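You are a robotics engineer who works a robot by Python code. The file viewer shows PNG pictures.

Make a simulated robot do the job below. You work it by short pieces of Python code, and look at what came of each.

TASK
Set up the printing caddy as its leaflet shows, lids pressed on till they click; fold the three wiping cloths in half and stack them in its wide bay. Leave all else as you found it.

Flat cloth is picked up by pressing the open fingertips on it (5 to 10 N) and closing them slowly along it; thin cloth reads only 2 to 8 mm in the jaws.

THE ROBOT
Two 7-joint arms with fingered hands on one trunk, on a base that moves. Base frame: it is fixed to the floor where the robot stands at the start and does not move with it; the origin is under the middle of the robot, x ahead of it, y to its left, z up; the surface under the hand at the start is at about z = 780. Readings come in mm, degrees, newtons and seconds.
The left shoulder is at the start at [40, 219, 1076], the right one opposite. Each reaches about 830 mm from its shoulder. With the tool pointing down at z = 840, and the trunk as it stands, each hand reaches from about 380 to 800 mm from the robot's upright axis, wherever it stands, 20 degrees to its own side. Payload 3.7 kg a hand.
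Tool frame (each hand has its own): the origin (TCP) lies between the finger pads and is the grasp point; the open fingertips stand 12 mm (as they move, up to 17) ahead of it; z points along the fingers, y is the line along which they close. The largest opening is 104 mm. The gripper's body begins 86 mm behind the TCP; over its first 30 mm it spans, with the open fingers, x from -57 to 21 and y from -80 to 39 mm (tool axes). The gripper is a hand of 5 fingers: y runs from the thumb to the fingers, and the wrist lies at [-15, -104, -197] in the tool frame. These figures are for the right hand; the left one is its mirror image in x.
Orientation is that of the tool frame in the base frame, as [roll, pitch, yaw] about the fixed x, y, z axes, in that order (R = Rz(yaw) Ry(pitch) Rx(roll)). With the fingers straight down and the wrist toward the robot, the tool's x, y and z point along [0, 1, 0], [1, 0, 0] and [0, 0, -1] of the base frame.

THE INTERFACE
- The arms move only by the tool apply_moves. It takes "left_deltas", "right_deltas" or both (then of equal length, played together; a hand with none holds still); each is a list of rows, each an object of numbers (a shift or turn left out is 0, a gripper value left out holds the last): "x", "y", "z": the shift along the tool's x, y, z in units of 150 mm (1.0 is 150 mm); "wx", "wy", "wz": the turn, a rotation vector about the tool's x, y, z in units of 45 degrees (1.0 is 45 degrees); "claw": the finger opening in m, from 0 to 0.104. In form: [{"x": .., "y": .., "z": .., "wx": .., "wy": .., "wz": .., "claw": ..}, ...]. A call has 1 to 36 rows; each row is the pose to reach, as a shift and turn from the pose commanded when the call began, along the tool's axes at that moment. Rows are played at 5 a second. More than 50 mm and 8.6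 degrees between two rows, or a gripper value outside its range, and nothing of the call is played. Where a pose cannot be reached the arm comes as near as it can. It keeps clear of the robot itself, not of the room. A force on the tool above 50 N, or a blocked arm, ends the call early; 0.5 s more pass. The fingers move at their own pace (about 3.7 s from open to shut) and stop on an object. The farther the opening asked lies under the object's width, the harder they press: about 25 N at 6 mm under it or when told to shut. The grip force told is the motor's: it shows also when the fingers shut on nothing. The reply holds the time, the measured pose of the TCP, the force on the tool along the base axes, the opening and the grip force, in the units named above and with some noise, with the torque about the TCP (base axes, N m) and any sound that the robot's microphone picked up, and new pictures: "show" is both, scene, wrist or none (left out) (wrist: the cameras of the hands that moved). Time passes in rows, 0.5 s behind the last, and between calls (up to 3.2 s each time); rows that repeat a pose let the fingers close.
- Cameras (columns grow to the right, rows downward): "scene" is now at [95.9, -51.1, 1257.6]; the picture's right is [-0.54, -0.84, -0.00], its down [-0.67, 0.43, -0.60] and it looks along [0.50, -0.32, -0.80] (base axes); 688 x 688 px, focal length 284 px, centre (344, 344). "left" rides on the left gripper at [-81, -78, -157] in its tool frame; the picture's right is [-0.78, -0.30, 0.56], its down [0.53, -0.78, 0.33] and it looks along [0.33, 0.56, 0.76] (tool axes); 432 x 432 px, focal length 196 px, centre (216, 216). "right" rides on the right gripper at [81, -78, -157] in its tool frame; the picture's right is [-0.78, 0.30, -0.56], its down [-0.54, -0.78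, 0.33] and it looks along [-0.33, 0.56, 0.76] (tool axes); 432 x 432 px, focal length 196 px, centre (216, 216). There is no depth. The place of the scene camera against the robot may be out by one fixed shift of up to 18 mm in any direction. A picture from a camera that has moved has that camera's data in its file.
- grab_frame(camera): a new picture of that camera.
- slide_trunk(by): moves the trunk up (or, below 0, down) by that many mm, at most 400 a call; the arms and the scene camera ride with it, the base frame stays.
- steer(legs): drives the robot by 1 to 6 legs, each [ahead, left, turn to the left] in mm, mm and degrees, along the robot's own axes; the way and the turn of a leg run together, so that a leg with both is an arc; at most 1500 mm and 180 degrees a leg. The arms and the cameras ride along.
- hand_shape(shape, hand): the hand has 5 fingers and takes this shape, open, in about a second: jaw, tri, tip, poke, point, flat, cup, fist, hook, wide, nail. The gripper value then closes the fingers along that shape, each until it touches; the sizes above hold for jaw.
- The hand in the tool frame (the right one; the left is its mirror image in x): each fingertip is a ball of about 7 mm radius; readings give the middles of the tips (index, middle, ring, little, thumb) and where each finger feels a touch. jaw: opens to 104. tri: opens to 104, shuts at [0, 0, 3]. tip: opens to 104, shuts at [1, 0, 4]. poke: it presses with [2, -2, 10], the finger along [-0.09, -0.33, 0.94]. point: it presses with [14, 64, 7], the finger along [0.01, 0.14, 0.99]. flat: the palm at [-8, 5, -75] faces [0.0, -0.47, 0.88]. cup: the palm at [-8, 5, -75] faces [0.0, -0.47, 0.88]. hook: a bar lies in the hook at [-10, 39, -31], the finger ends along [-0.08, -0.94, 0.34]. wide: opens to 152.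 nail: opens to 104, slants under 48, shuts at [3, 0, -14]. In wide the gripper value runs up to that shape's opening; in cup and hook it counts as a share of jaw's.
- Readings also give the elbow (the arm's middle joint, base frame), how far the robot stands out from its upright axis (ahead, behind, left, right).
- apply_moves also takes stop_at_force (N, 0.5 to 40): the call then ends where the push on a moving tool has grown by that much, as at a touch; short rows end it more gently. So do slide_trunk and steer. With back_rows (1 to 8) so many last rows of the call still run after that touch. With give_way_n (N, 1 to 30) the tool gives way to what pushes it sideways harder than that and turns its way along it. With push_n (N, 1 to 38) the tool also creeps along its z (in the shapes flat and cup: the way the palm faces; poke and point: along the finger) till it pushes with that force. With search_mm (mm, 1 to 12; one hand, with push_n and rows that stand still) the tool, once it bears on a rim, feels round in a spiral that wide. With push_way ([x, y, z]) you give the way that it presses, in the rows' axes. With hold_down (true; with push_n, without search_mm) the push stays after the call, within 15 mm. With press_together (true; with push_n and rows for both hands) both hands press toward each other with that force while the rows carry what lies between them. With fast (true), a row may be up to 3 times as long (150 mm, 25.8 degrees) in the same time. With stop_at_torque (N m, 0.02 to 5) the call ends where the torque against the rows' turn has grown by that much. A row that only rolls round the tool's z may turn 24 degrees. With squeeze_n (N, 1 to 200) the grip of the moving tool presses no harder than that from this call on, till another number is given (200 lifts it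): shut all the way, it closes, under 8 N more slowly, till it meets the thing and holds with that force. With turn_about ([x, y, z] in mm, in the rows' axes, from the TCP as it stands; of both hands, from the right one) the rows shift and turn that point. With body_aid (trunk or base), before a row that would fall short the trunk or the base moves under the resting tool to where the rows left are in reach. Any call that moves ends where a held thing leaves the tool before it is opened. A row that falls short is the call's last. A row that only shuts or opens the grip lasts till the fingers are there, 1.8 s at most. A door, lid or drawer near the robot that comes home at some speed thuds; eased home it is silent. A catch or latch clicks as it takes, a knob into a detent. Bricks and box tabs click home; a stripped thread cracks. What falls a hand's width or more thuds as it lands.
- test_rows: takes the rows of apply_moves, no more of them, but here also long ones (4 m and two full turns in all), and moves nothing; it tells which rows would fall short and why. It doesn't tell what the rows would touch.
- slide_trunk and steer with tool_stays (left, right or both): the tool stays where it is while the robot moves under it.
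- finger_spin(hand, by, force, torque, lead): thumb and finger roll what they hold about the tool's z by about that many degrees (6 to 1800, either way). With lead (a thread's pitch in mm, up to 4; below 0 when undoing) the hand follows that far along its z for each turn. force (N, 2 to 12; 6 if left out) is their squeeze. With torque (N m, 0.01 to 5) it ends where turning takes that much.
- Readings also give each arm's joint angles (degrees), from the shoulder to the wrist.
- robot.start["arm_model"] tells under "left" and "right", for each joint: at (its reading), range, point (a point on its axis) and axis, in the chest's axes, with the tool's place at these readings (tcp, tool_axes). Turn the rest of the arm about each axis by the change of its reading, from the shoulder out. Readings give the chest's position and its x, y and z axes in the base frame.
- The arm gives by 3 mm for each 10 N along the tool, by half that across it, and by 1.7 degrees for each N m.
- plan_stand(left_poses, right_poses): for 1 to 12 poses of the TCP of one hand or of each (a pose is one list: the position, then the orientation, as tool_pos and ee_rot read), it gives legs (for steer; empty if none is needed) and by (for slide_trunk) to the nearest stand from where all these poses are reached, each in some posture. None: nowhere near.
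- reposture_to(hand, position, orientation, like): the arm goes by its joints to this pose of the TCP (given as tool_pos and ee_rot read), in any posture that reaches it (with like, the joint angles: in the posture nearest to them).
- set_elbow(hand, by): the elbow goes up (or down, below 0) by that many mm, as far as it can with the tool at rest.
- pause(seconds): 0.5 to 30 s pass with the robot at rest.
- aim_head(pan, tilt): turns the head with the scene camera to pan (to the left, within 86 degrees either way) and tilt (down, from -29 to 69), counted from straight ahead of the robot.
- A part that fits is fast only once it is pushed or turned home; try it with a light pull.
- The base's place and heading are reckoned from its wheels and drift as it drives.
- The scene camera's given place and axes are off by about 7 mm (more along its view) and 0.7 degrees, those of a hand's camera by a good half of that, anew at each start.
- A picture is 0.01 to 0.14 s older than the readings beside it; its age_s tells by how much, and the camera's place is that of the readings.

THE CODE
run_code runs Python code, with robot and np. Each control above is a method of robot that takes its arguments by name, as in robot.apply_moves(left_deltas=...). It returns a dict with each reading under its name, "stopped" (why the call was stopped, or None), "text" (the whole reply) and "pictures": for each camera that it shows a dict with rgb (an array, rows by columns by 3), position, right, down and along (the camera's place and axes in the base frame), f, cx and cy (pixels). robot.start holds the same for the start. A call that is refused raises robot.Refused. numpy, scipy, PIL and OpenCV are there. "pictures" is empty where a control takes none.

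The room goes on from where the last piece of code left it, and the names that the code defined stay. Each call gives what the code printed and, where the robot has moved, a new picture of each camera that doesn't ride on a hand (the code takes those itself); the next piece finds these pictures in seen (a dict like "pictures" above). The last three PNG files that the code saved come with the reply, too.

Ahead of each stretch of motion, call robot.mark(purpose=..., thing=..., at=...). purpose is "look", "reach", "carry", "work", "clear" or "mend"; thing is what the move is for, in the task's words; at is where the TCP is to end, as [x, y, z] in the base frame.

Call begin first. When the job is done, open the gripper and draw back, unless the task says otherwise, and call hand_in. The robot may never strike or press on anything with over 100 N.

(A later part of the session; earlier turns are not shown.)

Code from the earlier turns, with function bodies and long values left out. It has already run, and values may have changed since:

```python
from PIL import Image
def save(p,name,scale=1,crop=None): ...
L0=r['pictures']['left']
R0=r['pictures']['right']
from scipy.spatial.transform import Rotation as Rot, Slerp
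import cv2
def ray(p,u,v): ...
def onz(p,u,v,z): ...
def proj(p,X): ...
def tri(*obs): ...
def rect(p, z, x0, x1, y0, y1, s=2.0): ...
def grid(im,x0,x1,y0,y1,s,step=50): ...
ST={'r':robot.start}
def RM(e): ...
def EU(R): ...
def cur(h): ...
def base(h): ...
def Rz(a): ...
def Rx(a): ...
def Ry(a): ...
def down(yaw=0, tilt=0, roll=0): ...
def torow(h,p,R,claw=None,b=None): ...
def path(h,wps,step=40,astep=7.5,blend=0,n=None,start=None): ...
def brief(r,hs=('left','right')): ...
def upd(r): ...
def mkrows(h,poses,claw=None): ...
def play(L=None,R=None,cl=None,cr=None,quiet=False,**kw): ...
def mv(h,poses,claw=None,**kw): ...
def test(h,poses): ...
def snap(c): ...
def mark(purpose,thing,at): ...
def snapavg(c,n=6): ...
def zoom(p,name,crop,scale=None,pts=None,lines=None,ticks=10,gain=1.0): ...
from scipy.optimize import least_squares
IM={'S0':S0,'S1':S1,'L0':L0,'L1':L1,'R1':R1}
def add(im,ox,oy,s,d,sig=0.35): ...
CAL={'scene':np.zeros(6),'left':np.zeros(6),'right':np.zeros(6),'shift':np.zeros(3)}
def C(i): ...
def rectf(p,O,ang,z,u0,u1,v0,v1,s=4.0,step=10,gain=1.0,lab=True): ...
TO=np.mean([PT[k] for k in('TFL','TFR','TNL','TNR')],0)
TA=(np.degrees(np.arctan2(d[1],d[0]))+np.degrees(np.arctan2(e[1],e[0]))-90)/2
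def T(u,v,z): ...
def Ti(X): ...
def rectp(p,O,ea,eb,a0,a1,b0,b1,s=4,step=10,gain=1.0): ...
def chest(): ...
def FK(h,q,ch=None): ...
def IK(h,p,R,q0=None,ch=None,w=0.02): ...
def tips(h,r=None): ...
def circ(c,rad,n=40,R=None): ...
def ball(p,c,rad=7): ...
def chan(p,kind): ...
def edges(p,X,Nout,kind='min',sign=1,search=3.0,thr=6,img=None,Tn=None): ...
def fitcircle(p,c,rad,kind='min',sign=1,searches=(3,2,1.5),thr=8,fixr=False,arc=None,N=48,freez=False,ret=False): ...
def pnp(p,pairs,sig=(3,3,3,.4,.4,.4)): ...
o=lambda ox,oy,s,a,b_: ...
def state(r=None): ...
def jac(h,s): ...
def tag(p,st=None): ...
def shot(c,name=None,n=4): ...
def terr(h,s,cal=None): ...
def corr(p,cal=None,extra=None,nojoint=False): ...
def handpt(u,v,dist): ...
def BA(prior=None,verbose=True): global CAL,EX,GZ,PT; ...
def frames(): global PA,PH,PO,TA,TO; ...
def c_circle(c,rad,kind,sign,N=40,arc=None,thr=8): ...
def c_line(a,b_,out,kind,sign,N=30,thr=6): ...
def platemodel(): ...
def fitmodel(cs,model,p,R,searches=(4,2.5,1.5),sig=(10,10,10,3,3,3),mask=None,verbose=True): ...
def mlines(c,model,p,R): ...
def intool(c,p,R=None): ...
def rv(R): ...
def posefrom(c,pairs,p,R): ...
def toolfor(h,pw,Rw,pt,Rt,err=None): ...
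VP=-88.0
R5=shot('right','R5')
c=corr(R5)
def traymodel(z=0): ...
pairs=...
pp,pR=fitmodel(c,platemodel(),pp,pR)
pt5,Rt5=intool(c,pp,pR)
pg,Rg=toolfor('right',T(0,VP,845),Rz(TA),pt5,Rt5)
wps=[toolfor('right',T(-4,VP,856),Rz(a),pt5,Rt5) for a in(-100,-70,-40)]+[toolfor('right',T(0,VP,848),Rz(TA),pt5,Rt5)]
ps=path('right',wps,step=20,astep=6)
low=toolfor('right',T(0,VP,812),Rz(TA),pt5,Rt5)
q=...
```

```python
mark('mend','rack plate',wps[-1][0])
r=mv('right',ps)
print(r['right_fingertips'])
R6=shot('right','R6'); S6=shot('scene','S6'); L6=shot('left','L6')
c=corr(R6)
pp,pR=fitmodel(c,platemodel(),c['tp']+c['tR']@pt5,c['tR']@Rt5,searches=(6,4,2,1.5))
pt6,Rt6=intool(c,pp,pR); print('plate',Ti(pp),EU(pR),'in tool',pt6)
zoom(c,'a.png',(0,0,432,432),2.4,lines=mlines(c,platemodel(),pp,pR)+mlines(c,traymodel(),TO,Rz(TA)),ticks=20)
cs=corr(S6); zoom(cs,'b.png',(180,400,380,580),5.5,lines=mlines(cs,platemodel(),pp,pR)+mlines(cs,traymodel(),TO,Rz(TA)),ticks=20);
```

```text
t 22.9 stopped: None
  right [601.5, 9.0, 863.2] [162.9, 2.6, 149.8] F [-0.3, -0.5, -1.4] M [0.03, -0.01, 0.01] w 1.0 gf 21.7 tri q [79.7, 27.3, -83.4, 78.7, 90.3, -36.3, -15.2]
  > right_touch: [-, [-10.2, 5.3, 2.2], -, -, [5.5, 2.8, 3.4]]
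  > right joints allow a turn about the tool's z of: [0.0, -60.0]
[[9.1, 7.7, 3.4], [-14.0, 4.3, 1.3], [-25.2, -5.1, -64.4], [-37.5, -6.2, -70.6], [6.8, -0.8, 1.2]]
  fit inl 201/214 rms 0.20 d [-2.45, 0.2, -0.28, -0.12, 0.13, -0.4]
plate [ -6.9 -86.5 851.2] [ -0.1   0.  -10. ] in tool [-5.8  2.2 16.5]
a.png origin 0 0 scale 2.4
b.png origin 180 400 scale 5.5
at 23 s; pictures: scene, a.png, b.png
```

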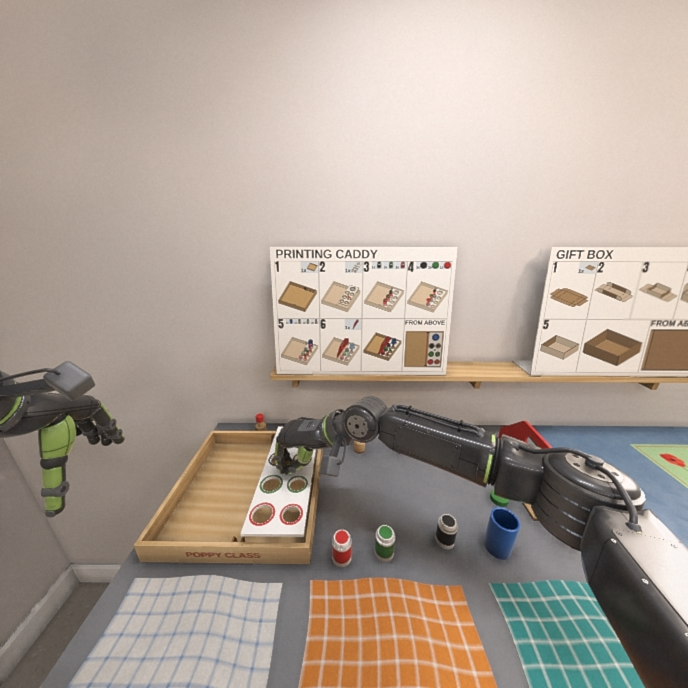

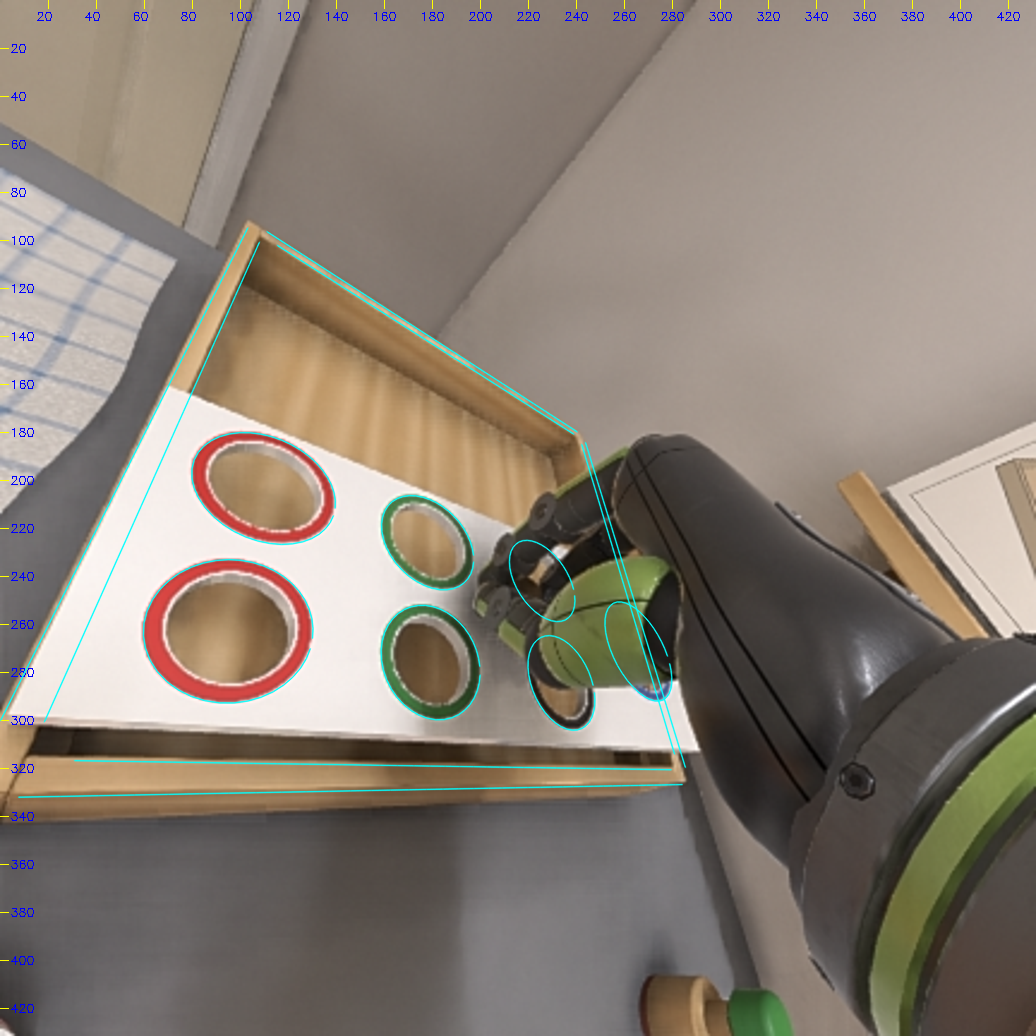

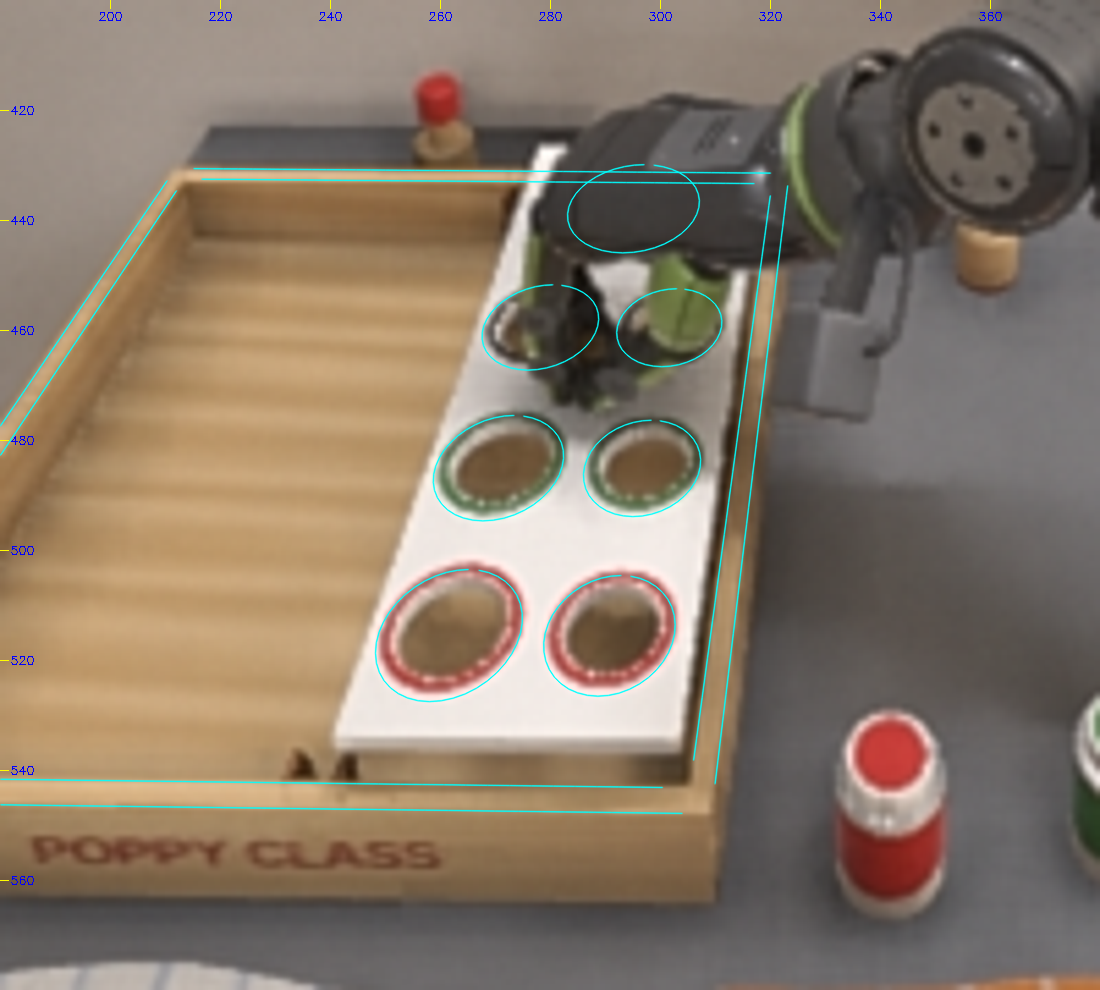

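```python
MOUNT={}
for h,p in(('left',L0),('right',R0)):
    P_=np.array(robot.start[h+'_tool_pos']);R_=RM(robot.start[h+'_ee_rot']); A=np.stack([p['right'],p['down'],p['along']],1); U,_,Vt=np.linalg.svd(A)
    MOUNT[h]=(R_.T@(p['position']-P_),R_.T@U@Vt); print(h,np.round(MOUNT[h][0],2).tolist())
def retag(p):
    h=p['cam']
    if h=='scene': return p
    A=np.stack([p['right'],p['down'],p['along']],1); U,_,Vt=np.linalg.svd(A); R_=U@Vt@MOUNT[h][1].T
    s=dict(p['st'][h]); s['R']=R_; s['p']=p['position']-R_@MOUNT[h][0]; p['st']=dict(p['st']); p['st'][h]=s; return p
for k,p in IM.items():
    if p['cam']!='scene': a=p['st'][p['cam']]['p']; retag(p); print(k,p['st'][p['cam']]['p']-a,end='; ')
def _snapavg(c,n=4):
    ps=[robot.grab_frame(camera=c)['pictures'][c] for _ in range(n+1)][1:]
    p=dict(ps[-1]); p['rgb']=np.mean([q['rgb'].astype(float) for q in ps],0).round().astype(np.uint8); p['cam']=c
    for k in('position','right','down','along'): p[k]=np.mean([q[k] for q in ps],0)
    return p
def shot(c,name=None,n=4):
    p=retag(tag(_snapavg(c,n)))
    if name: IM[name]=p
    return p
def jointfit(pics,fixed,bodies,searches=(3,2,1.3),ex0=None,mask=None,verbose=True,csig=(3,3,3,.4,.4,.4)):
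    """pics raw; fixed: list of (model,p,R); bodies: list of (model,p,R,sig)"""
    nc=len(pics); x=np.zeros(6*(nc+len(bodies))); cache={}
    if ex0 is not None: x[:6*nc]=np.concatenate(ex0)
    sig=np.concatenate([csig]*nc+[b[3] for b in bodies])
    def st(x):
        cs=[corr(p,CAL,x[6*j:6*j+6]) for j,p in enumerate(pics)]
        ps=[(f[1],f[2]) for f in fixed]+[(b[1]+x[6*(nc+j):6*(nc+j)+3],Rot.from_rotvec(x[6*(nc+j)+3:6*(nc+j)+6],degrees=True).as_matrix()@b[2]) for j,b in enumerate(bodies)]
        return cs,ps
    ms=[f[0] for f in fixed]+[b[0] for b in bodies]
    for s in searches:
        cs,ps=st(x); D=[]
        for j,c in enumerate(cs):
            for k,(p,R) in enumerate(ps):
                Xs=[];es=[];ns=[]
                for m in (ms[k](c,p,R) if callable(ms[k]) else ms[k]):
                    key=(j,str(m['kind']))
                    if key not in cache: cache[key]=chan(c,m['kind'])
                    W=p+m['X']@R.T
                    e,n,ok,_=edges(c,W,m['N']@R.T,m['kind'],m['sign'],s,m['thr'],cache[key],m['T']@R.T)
                    ok&=((W-c['position'])@c['along'])>20
                    if mask is not None: ok&=mask(c,W,e,k)
                    Xs.append(m['X'][ok]);es.append(e[ok]);ns.append(n[ok])
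                if Xs and sum(map(len,Xs)): D.append((j,k,np.vstack(Xs),np.vstack(es),np.vstack(ns)))
        fs=max(0.3,s/5)
        def raw(x):
            cs,ps=st(x); return [((proj(cs[j],ps[k][0]+X@ps[k][1].T)-e)*n).sum(1) for j,k,X,e,n in D]
        def f(x):
            r=np.concatenate(raw(x))/fs; return np.r_[np.sign(r)*np.sqrt(np.log1p(r*r))*0.7,x/sig]
        x=least_squares(f,x,x_scale=sig,diff_step=None,max_nfev=30).x
    cs,ps=st(x); rr=raw(x)
    if verbose:
        print('  '+'; '.join('%s/b%d %d/%d %.2f'%(pics[j]['cam'],k,(np.abs(r)<.5).sum(),len(r),np.sqrt(np.mean(r[np.abs(r)<.5]**2)) if (np.abs(r)<.5).any() else 9) for (j,k,*_),r in zip(D,rr)))
        for j in range(nc): print('  ex',pics[j]['cam'],np.round(x[6*j:6*j+6],2).tolist())
    for j in range(nc): cs[j]['inl']=np.vstack([d[3][np.abs(r)<.5] for d,r in zip(D,rr) if d[0]==j] or [np.zeros((0,2))]); cs[j]['ex']=x[6*j:6*j+6]
    return cs,ps[len(fixed):]
def traymodel(c=None,p=None,R=None):
    o_,i_=149.6,142.0; m=[]
    for k in range(4):
        Q=Rz(90*k)
        m.append(c_line(Q@[o_,-o_,0],Q@[o_,o_,0],Q@[1,0,0],'lum',-1,50,4))
        m.append(c_line(Q@[i_,-i_,0],Q@[i_,i_,0],Q@[-1,0,0],'lum',-1,50,4))
        if c is not None and (Q.T@R.T@(c['position']-p))[0]>o_+25:
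            m.append(c_line(Q@[o_,-o_,-44.7],Q@[o_,o_,-44.7],[0,0,-1],'wood',-1,50,4))
    return m
def dots(c,name,crop,scale=None,lines=None,gain=1.0,pts=None):
    x0,y0,x1,y1=crop
    if scale is None: scale=min(1300/(x1-x0),1000/(y1-y0))
    im=zoom(c,None,crop,scale,lines=lines,ticks=20,gain=gain,pts=pts)
    for q in c.get('inl',[]): cv2.circle(im,(int((q[0]-x0)*scale),int((q[1]-y0)*scale)),2,(255,0,255),-1)
    Image.fromarray(im).save(name); print(name,'origin',x0,y0,'scale',round(scale,2))
print()
R6=shot('right','R6'); S6=shot('scene','S6'); L6=shot('left','L6')
for pics in([S6],[R6],[L6],[S6,R6,L6]):
    cs,(pl,)=jointfit(pics,[(traymodel,TO,Rz(TA))],[(platemodel(),pp+[1.5,-1.5,0],pR,(10,10,10,3,3,3))],csig=(2,2,2,.3,.3,.3))
    print('plate',Ti(pl[0]),np.round(EU(Rz(-TA)@pl[1]),2).tolist())
dots(cs[0],'a.png',(120,400,340,580)); dots(cs[1],'b.png',(0,70,310,350)); dots(cs[2],'c.png',(220,40,432,280))
```

```text
left [-80.87, -78.05, -157.33]
right [80.13, -79.33, -158.08]
L0 [0. 0. 0.]; L1 [-0.1 -0.  -0.1]; R1 [ 0.3  0.5 -0.2]; R2 [-2.1  0.9 -0.3]; R3 [-1.9  0.8 -0.2]; R4 [-2.1  1.  -0.2]; R5 [ 0.4 -1.4  0.2]; L5 [-0.   0.1 -0.1]; R6 [-1.4  1.2  0.1]; L6 [ 0.   0.  -0.1]; 
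  scene/b0 395/442 0.20; scene/b1 195/209 0.17
  ex scene [-1.0, 1.58, 1.38, -0.16, -0.0, -0.05]
plate [ -4.1 -87.5 850.7] [-0.14, 0.11, -0.03]
  right/b0 315/346 0.19; right/b1 201/213 0.20
  ex right [0.61, -1.17, 2.05, -0.19, -0.03, -0.09]
plate [ -6.1 -87.6 853.3] [-0.25, -0.03, 0.28]
  left/b0 280/313 0.16; left/b1 191/205 0.19
  ex left [-0.06, 0.31, -0.09, -0.13, -0.03, 0.04]
plate [ -5.1 -89.3 851.3] [0.2, 0.01, 0.23]
  scene/b0 393/441 0.20; scene/b1 194/208 0.19; right/b0 314/346 0.19; right/b1 200/211 0.21; left/b0 283/307 0.18; left/b1 188/203 0.22
  ex scene [-1.22, 2.22, 1.72, -0.23, -0.01, -0.05]
  ex right [0.65, -1.21, 1.86, -0.14, 0.02, -0.09]
  ex left [0.11, 2.33, -1.87, -0.53, -0.11, -0.02]
plate [ -6.1 -87.8 853.1] [-0.24, 0.15, 0.21]
a.png origin 120 400 scale 5.56
b.png origin 0 70 scale 3.57
c.png origin 220 40 scale 4.17
at 23 s; pictures: a.png, b.png, c.png
```

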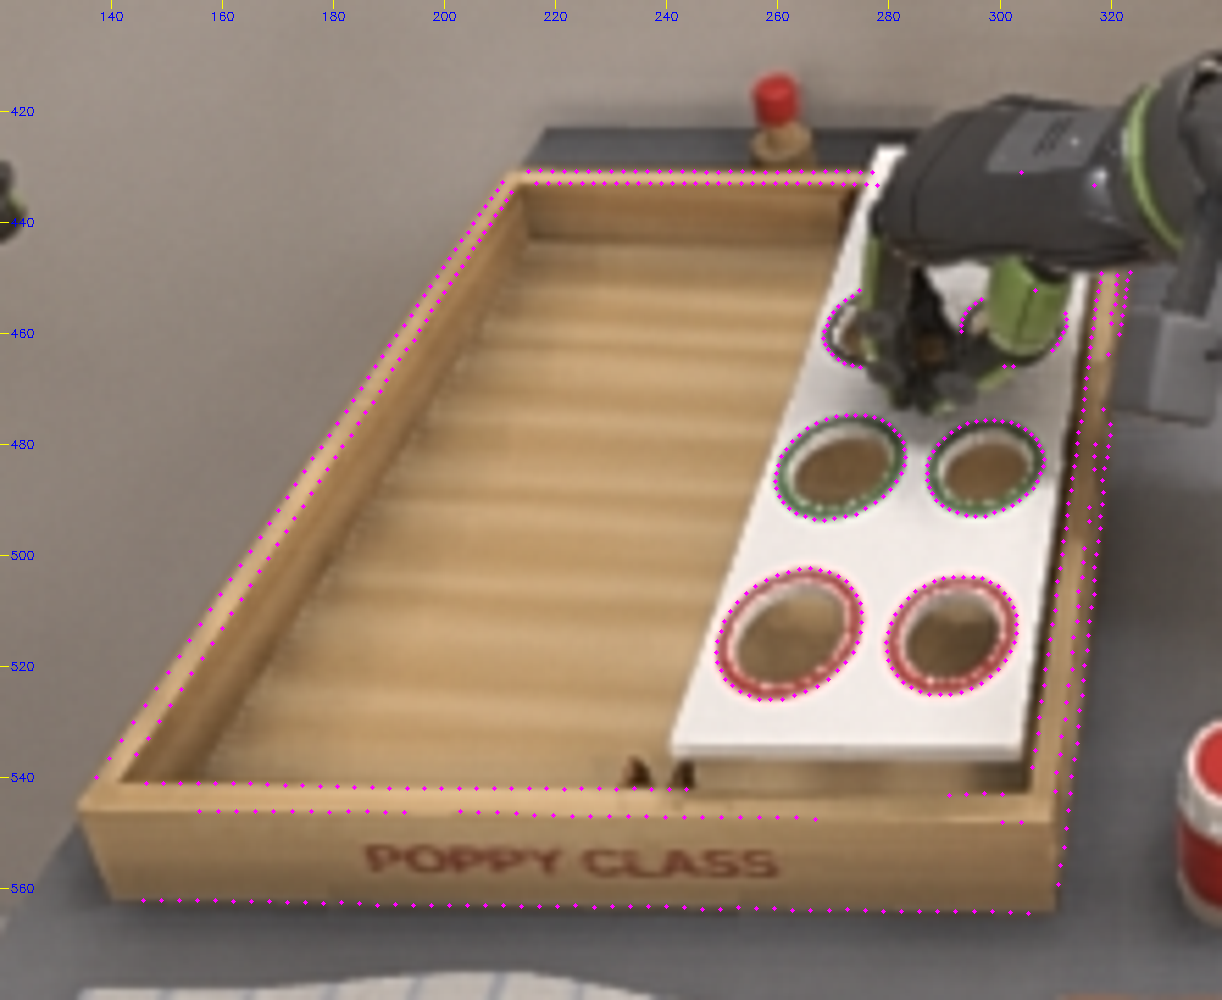

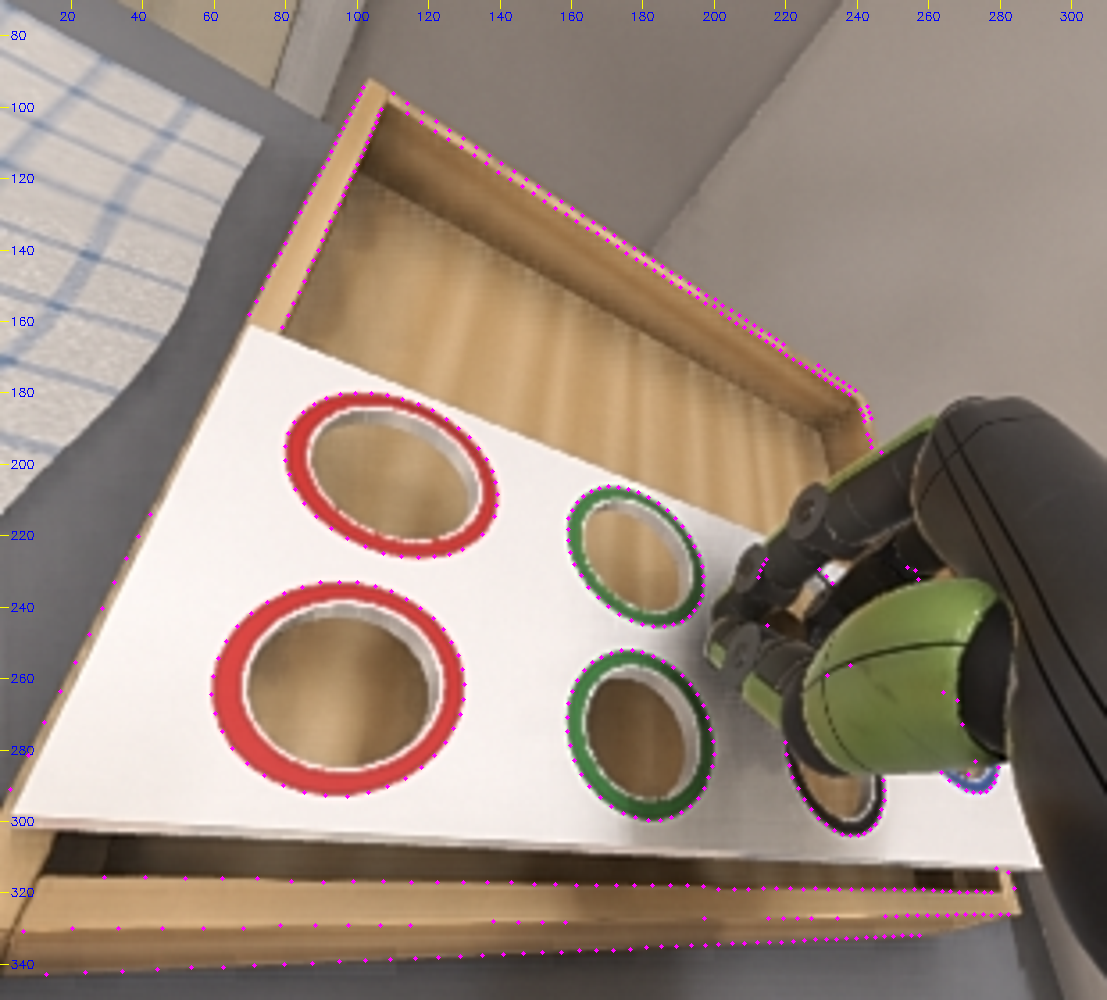

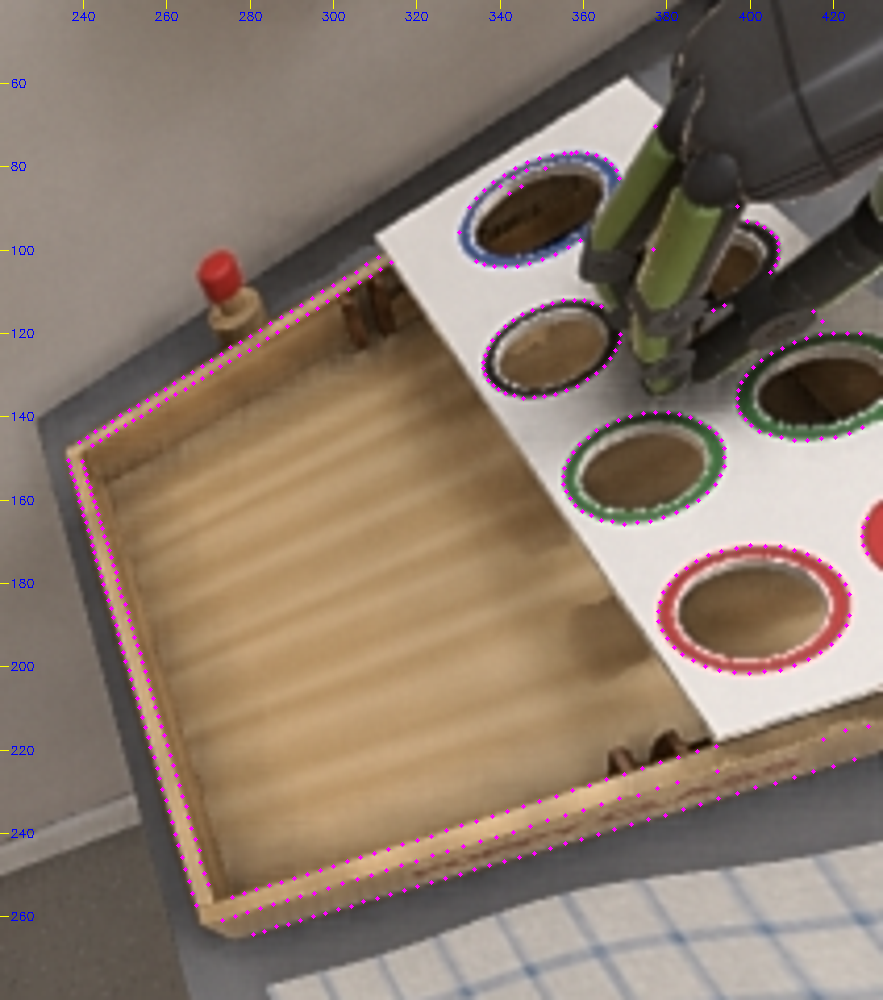

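```python
Mx=np.diag([-1.,1,1]); 
MOUNT['right']=(Mx@MOUNT['left'][0],Mx@MOUNT['left'][1]@Mx)
for k,p in IM.items(): retag(p)
cs5,_=jointfit([R5],[(traymodel,TO,Rz(TA))],[],searches=(5,3,2,1.3))
c5=cs5[0]
a=rectp(c5,T(134,0,0),-Rz(TA)[:,1],[0,0,1],0,150,775,835,8,gain=1.3)
b=rectp(c5,T(142,0,0),-Rz(TA)[:,1],[0,0,1],0,150,775,835,8,gain=1.3)
Image.fromarray(np.vstack([a,b])).save('a.png')
p0,Rr=base('right')
Rn=Rz(-0.15)@Rr
g=p0+Rz(TA)@[5.5,0,0]+[0,0,-18]
mark('carry','rack plate',g-[0,0,22])
r=mv('right',path('right',[(g,Rn)],step=10))
R7=shot('right','R7'); S7=shot('scene','S7'); L7=shot('left','L7')
for pics in([S7],[R7],[L7],[S7,R7,L7]):
    cs,(pl,)=jointfit(pics,[(traymodel,TO,Rz(TA))],[(platemodel(),T(0,-88,834),Rz(TA),(10,10,10,3,3,3))],csig=(2,2,2,.3,.3,.3),searches=(4,3,2,1.3))
    print('plate',Ti(pl[0]),np.round(EU(Rz(-TA)@pl[1]),2).tolist())
zoom(R7,'b.png',(0,70,310,350)); zoom(S7,'c.png',(220,410,340,570));
```

```text
right/b0 152/164 0.17
  ex right [-1.44, -0.91, -0.92, 0.4, 0.6, -0.05]
t 23.7 stopped: None
  right [606.5, 7.4, 844.6] [163.0, 2.5, 149.7] F [-0.1, -0.2, -1.2] M [0.01, -0.01, 0.01] w 1.0 gf 21.5 tri q [77.5, 26.5, -83.0, 76.5, 90.8, -35.4, -18.0]
  > right_touch: [-, [-10.1, 6.4, 1.6], -, -, [4.4, 2.1, 2.6]]
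  > right joints allow a turn about the tool's z of: [0.0, -60.0]
  scene/b0 379/421 0.22; scene/b1 193/207 0.16
  ex scene [-0.86, 1.58, 1.1, -0.16, -0.02, -0.02]
plate [  1.7 -87.9 831.7] [-0.32, 0.15, 0.03]
  right/b0 336/361 0.18; right/b1 204/213 0.21
  ex right [0.56, -1.38, 2.13, -0.21, 0.08, -0.13]
plate [ -0.8 -88.3 834.8] [-0.24, 0.2, 0.29]
  left/b0 309/321 0.16; left/b1 201/213 0.19
  ex left [0.21, 0.05, 1.23, -0.12, 0.15, 0.05]
plate [  0.2 -90.1 833.3] [0.03, 0.4, 0.37]
  scene/b0 370/422 0.21; scene/b1 193/207 0.18; right/b0 333/360 0.18; right/b1 199/211 0.21; left/b0 306/315 0.16; left/b1 198/213 0.23
  ex scene [-0.96, 1.72, 1.27, -0.19, -0.02, -0.01]
  ex right [0.56, -1.38, 2.0, -0.18, 0.11, -0.13]
  ex left [0.19, 2.04, -1.41, -0.44, -0.08, -0.04]
plate [ -0.8 -88.4 834.6] [-0.29, 0.42, 0.27]
b.png origin 0 70 scale 3.571
c.png origin 220 410 scale 6.25
at 24 s; pictures: scene, a.png, b.png, c.png
```

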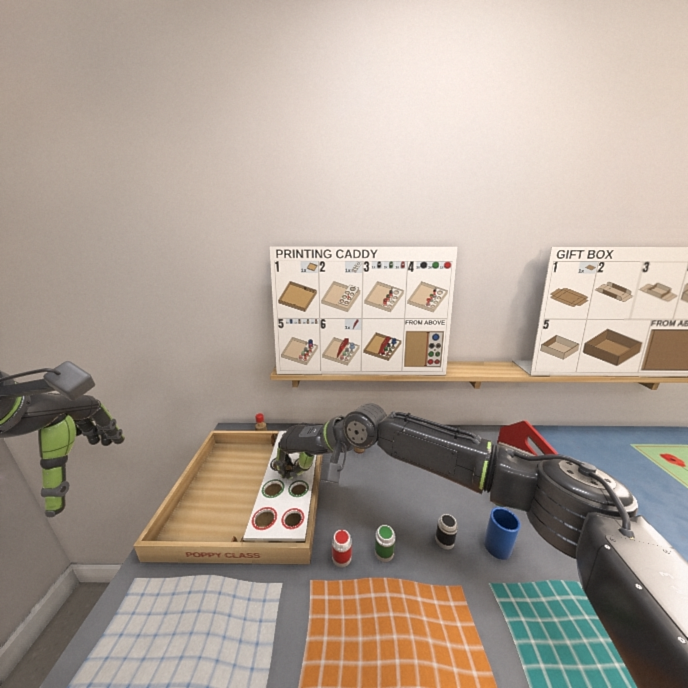

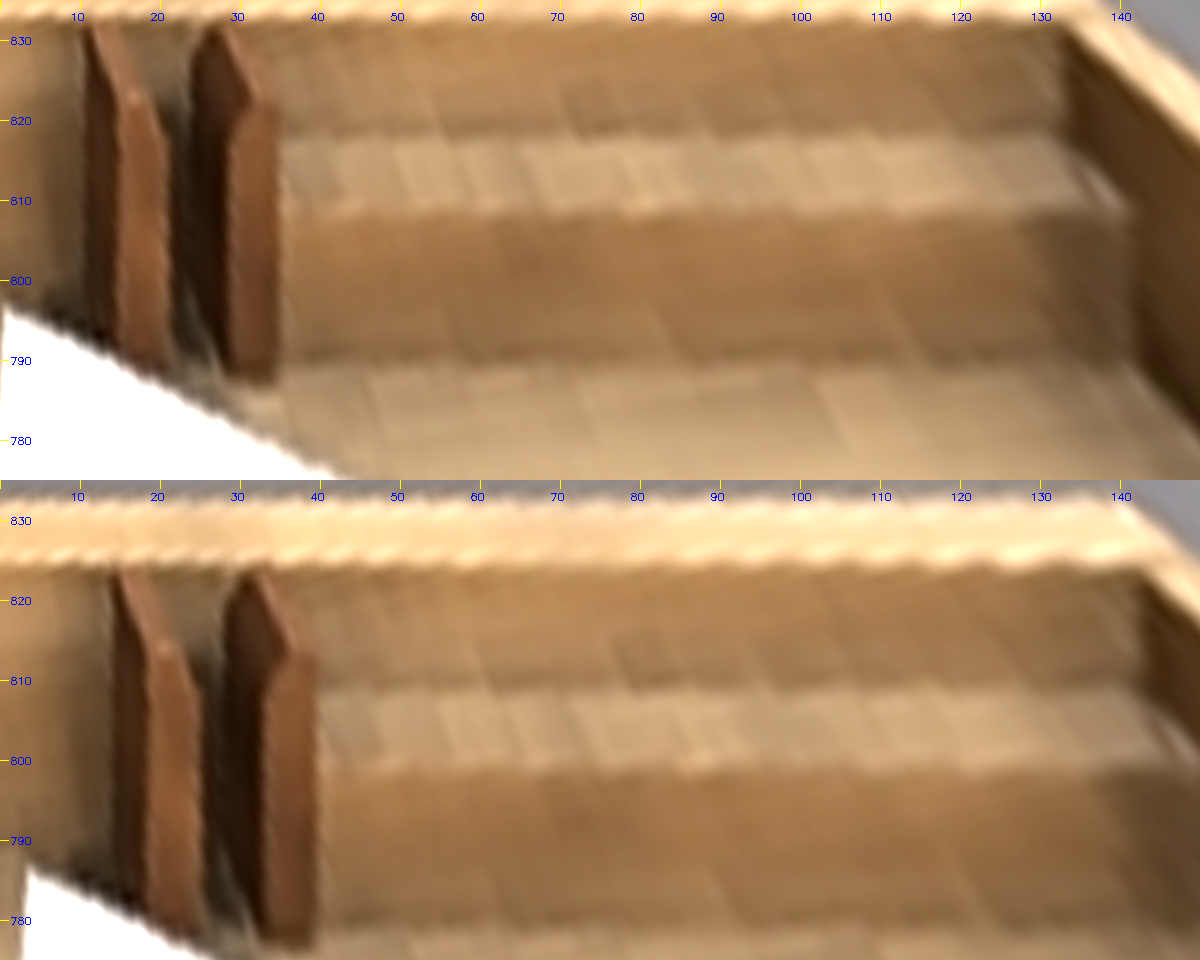

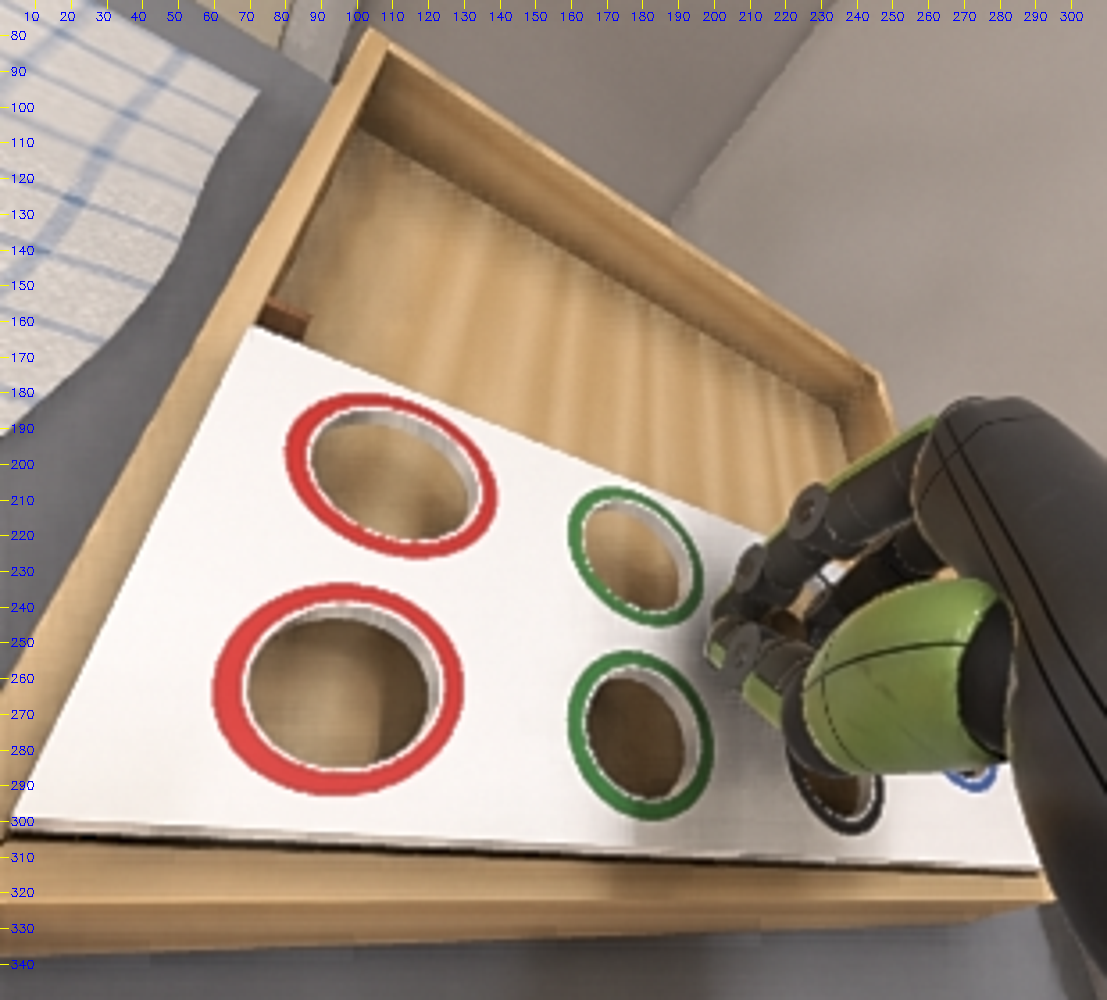

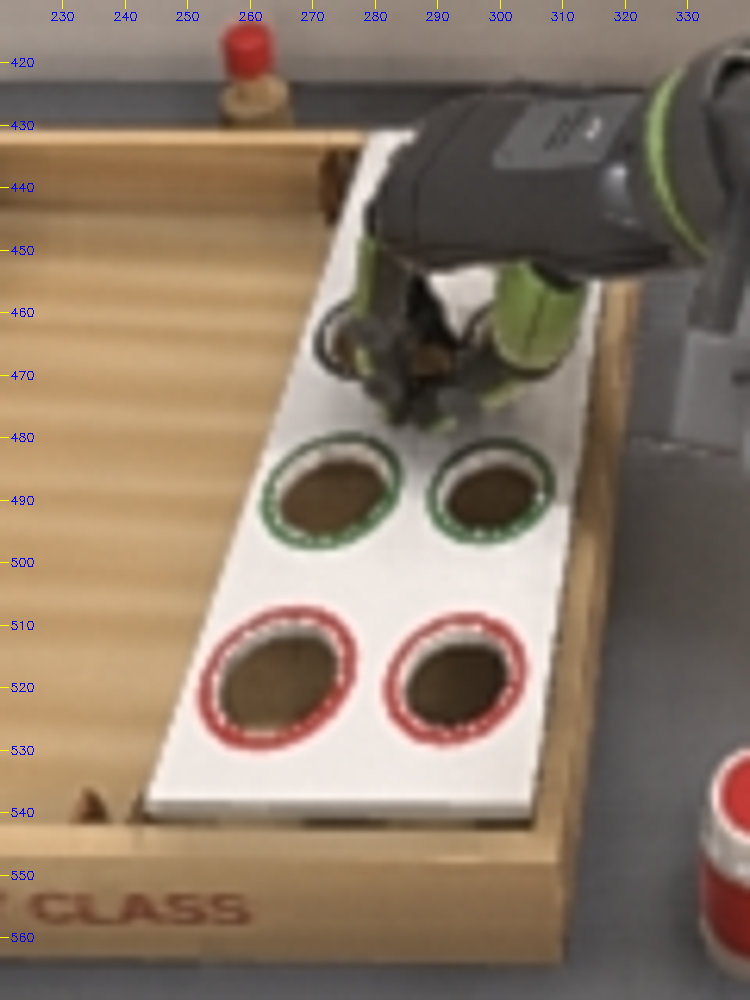

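```python
p0,Rr=base('right')
Rn=Rz(-0.2)@Rr; a=p0+Rz(TA)@[0.4,0.2,0]
r=mv('right',[(a-[0,0,d],Rn) for d in(2,5,8,12,16,19,22,24)],stop_at_force=3)
R8=shot('right','R8'); S8=shot('scene','S8')
dz=ST['r']['right_tool_pos'][2]-p0[2]
cs,(pl,)=jointfit([S8,R8],[(traymodel,TO,Rz(TA))],[(platemodel(),T(0,-88,834.5+dz),Rz(TA),(10,10,10,3,3,3))],csig=(2,2,2,.3,.3,.3),searches=(4,3,2,1.3))
print('plate',Ti(pl[0]),np.round(EU(Rz(-TA)@pl[1]),2).tolist())
zoom(R8,'b.png',(0,50,310,350));
```

```text
t 26.0 stopped: stopped in row 8 (right hand): the force on the tool changed by as much as was asked; the commanded pose now lies on the row's line, as far along as the tool got
  right [607.6, 7.9, 824.3] [163.0, 2.5, 149.3] F [0.0, -0.3, 0.5] M [0.03, -0.01, 0.02] w 1.0 gf 21.3 tri q [75.4, 25.9, -83.2, 75.2, 89.7, -33.8, -18.6]
  > right_touch: [-, [-10.0, 6.8, 2.1], -, -, [4.9, 2.4, 2.5]]
  > right joints allow a turn about the tool's z of: [0.0, -60.0]
  > stopped in row 8 (right hand): the force on the tool changed by as much as was asked; the commanded pose now lies on the row's line, as far along as the tool got
  scene/b0 379/411 0.21; scene/b1 187/202 0.18; right/b0 320/350 0.19; right/b1 200/210 0.20
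  ex scene [-1.36, 2.87, 1.69, -0.24, -0.01, -0.1]
  ex right [0.52, -1.46, 2.0, -0.22, 0.12, -0.17]
plate [  0.5 -87.5 815. ] [-0.29, -0.07, -0.6]
b.png origin 0 50 scale 3.333
at 26 s; pictures: scene, b.png
```

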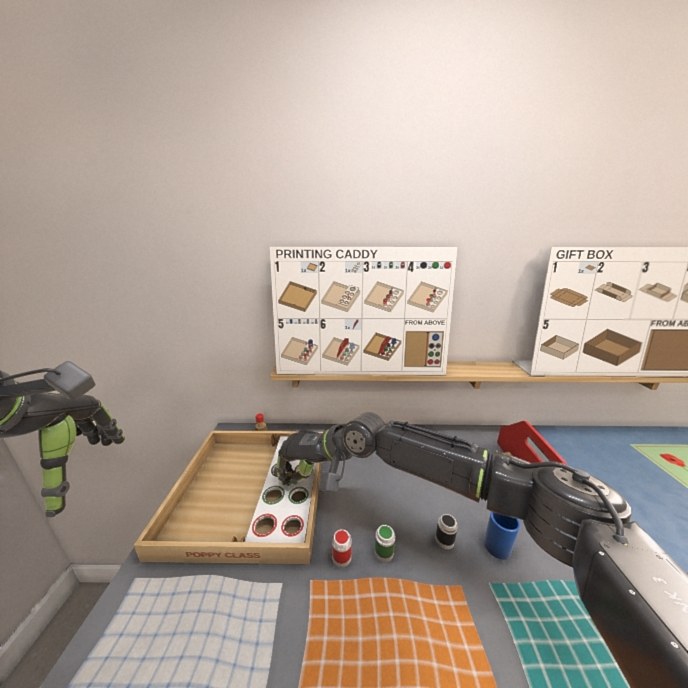

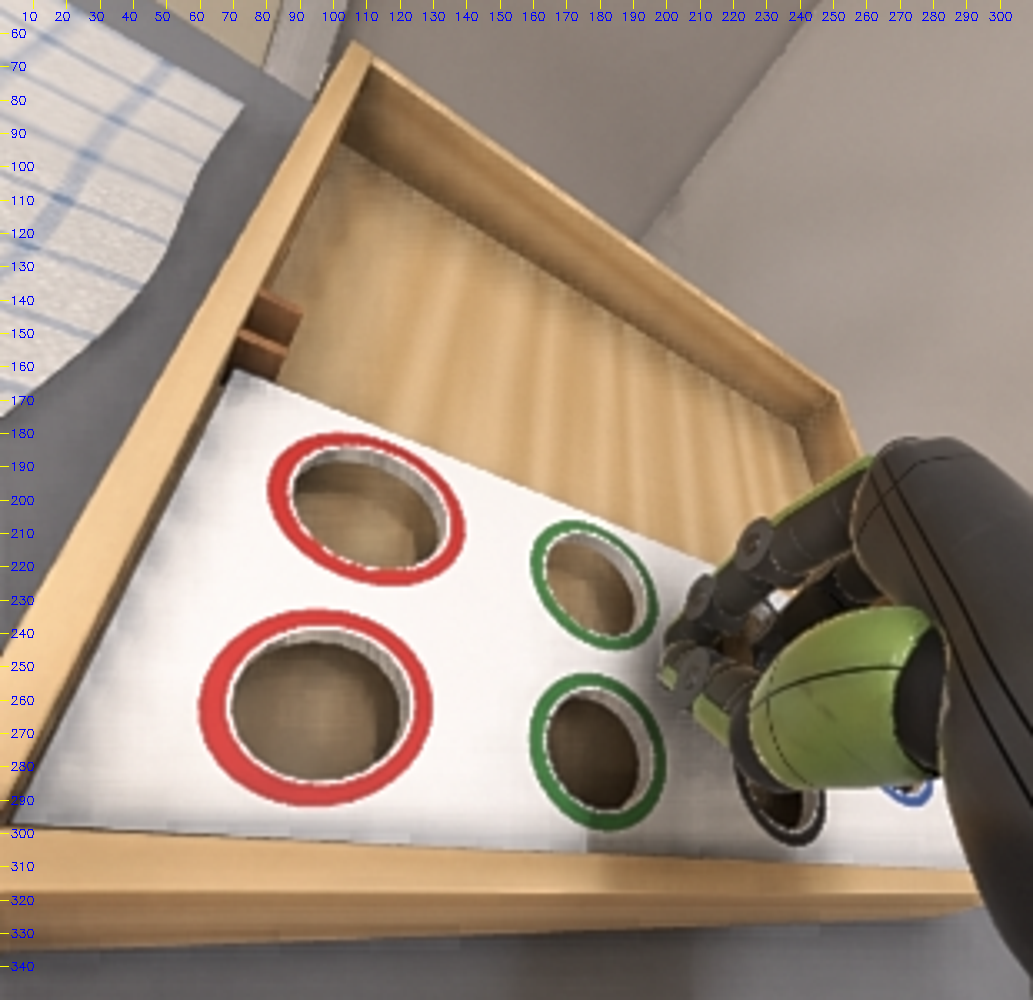

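```python
p0,Rr=base('right')
mark('clear','rack plate',p0+[0,0,60])
r=mv('right',[(p0+[0,0,0.5],Rr)],claw=32,squeeze_n=10)
print(r['right_fingertips'])
p0,Rr=base('right')
JK=PT['jK']; tg=np.array([JK[0]+1,JK[1]-3,858.])
ps=path('right',[(p0+[0,0,55],Rr),(np.array([500,-200,905.]),down(10)),(tg+[0,0,22],down(0)),(tg,down(0))],blend=22,step=35)
mark('reach','black jar',tg-[0,0,40])
r=mv('right',ps,claw=[32,32]+[56]*(len(ps)-2))
R9=shot('right','R9'); S9=shot('scene','S9'); L9=shot('left','L9')
PP,PR=pl
cs,(pl,)=jointfit([S9,L9,R9],[(traymodel,TO,Rz(TA))],[(platemodel(),PP,PR,(3,3,3,1,1,1))],csig=(2,2,2,.3,.3,.3),searches=(4,3,2,1.3))
print('plate',Ti(pl[0]),np.round(EU(Rz(-TA)@pl[1]),2).tolist())
save(R9,'a.png',2.4)
```

```text
t 27.3 stopped: None
  right [607.5, 9.1, 831.1] [162.9, 2.6, 149.3] F [0.7, 0.8, 7.7] M [-0.1, 0.05, 0.0] w 37.1 gf 0.1 tri q [75.9, 25.9, -83.0, 75.4, 89.8, -34.1, -18.3]
  > right_touch: [-, -, -, -, [0.9, -30.3, 10.6]]
  > right joints allow a turn about the tool's z of: [0.0, -60.0]
[[7.6, 23.2, 3.8], [-9.1, 23.2, 4.3], [-25.6, -7.1, -56.1], [-37.6, -7.7, -60.9], [-1.9, -27.0, 2.4]]
t 31.2 stopped: None
  right [457.9, -278.6, 851.2] [-180.0, 0.0, 90.3] F [0.1, 0.1, 0.1] M [-0.01, 0.0, 0.01] w 55.2 gf 0.0 tri q [84.6, 71.6, -89.3, 124.0, 54.6, -66.0, 59.8]
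  > right joints allow a turn about the tool's z of: [120.0, -210.0]
  scene/b0 414/435 0.22; scene/b1 277/278 0.17; left/b0 366/368 0.15; left/b1 245/246 0.23; right/b0 100/109 0.20; right/b1 79/83 0.23
  ex scene [0.29, 2.63, 1.49, -0.17, -0.03, 0.07]
  ex left [0.94, 3.12, -1.26, -0.29, -0.17, 0.09]
  ex right [0.1, -0.28, 5.81, -0.58, 0.69, 0.2]
plate [ -1.1 -89.5 814.7] [-0.06, 0.05, -0.01]
at 31 s; pictures: scene, a.png
```

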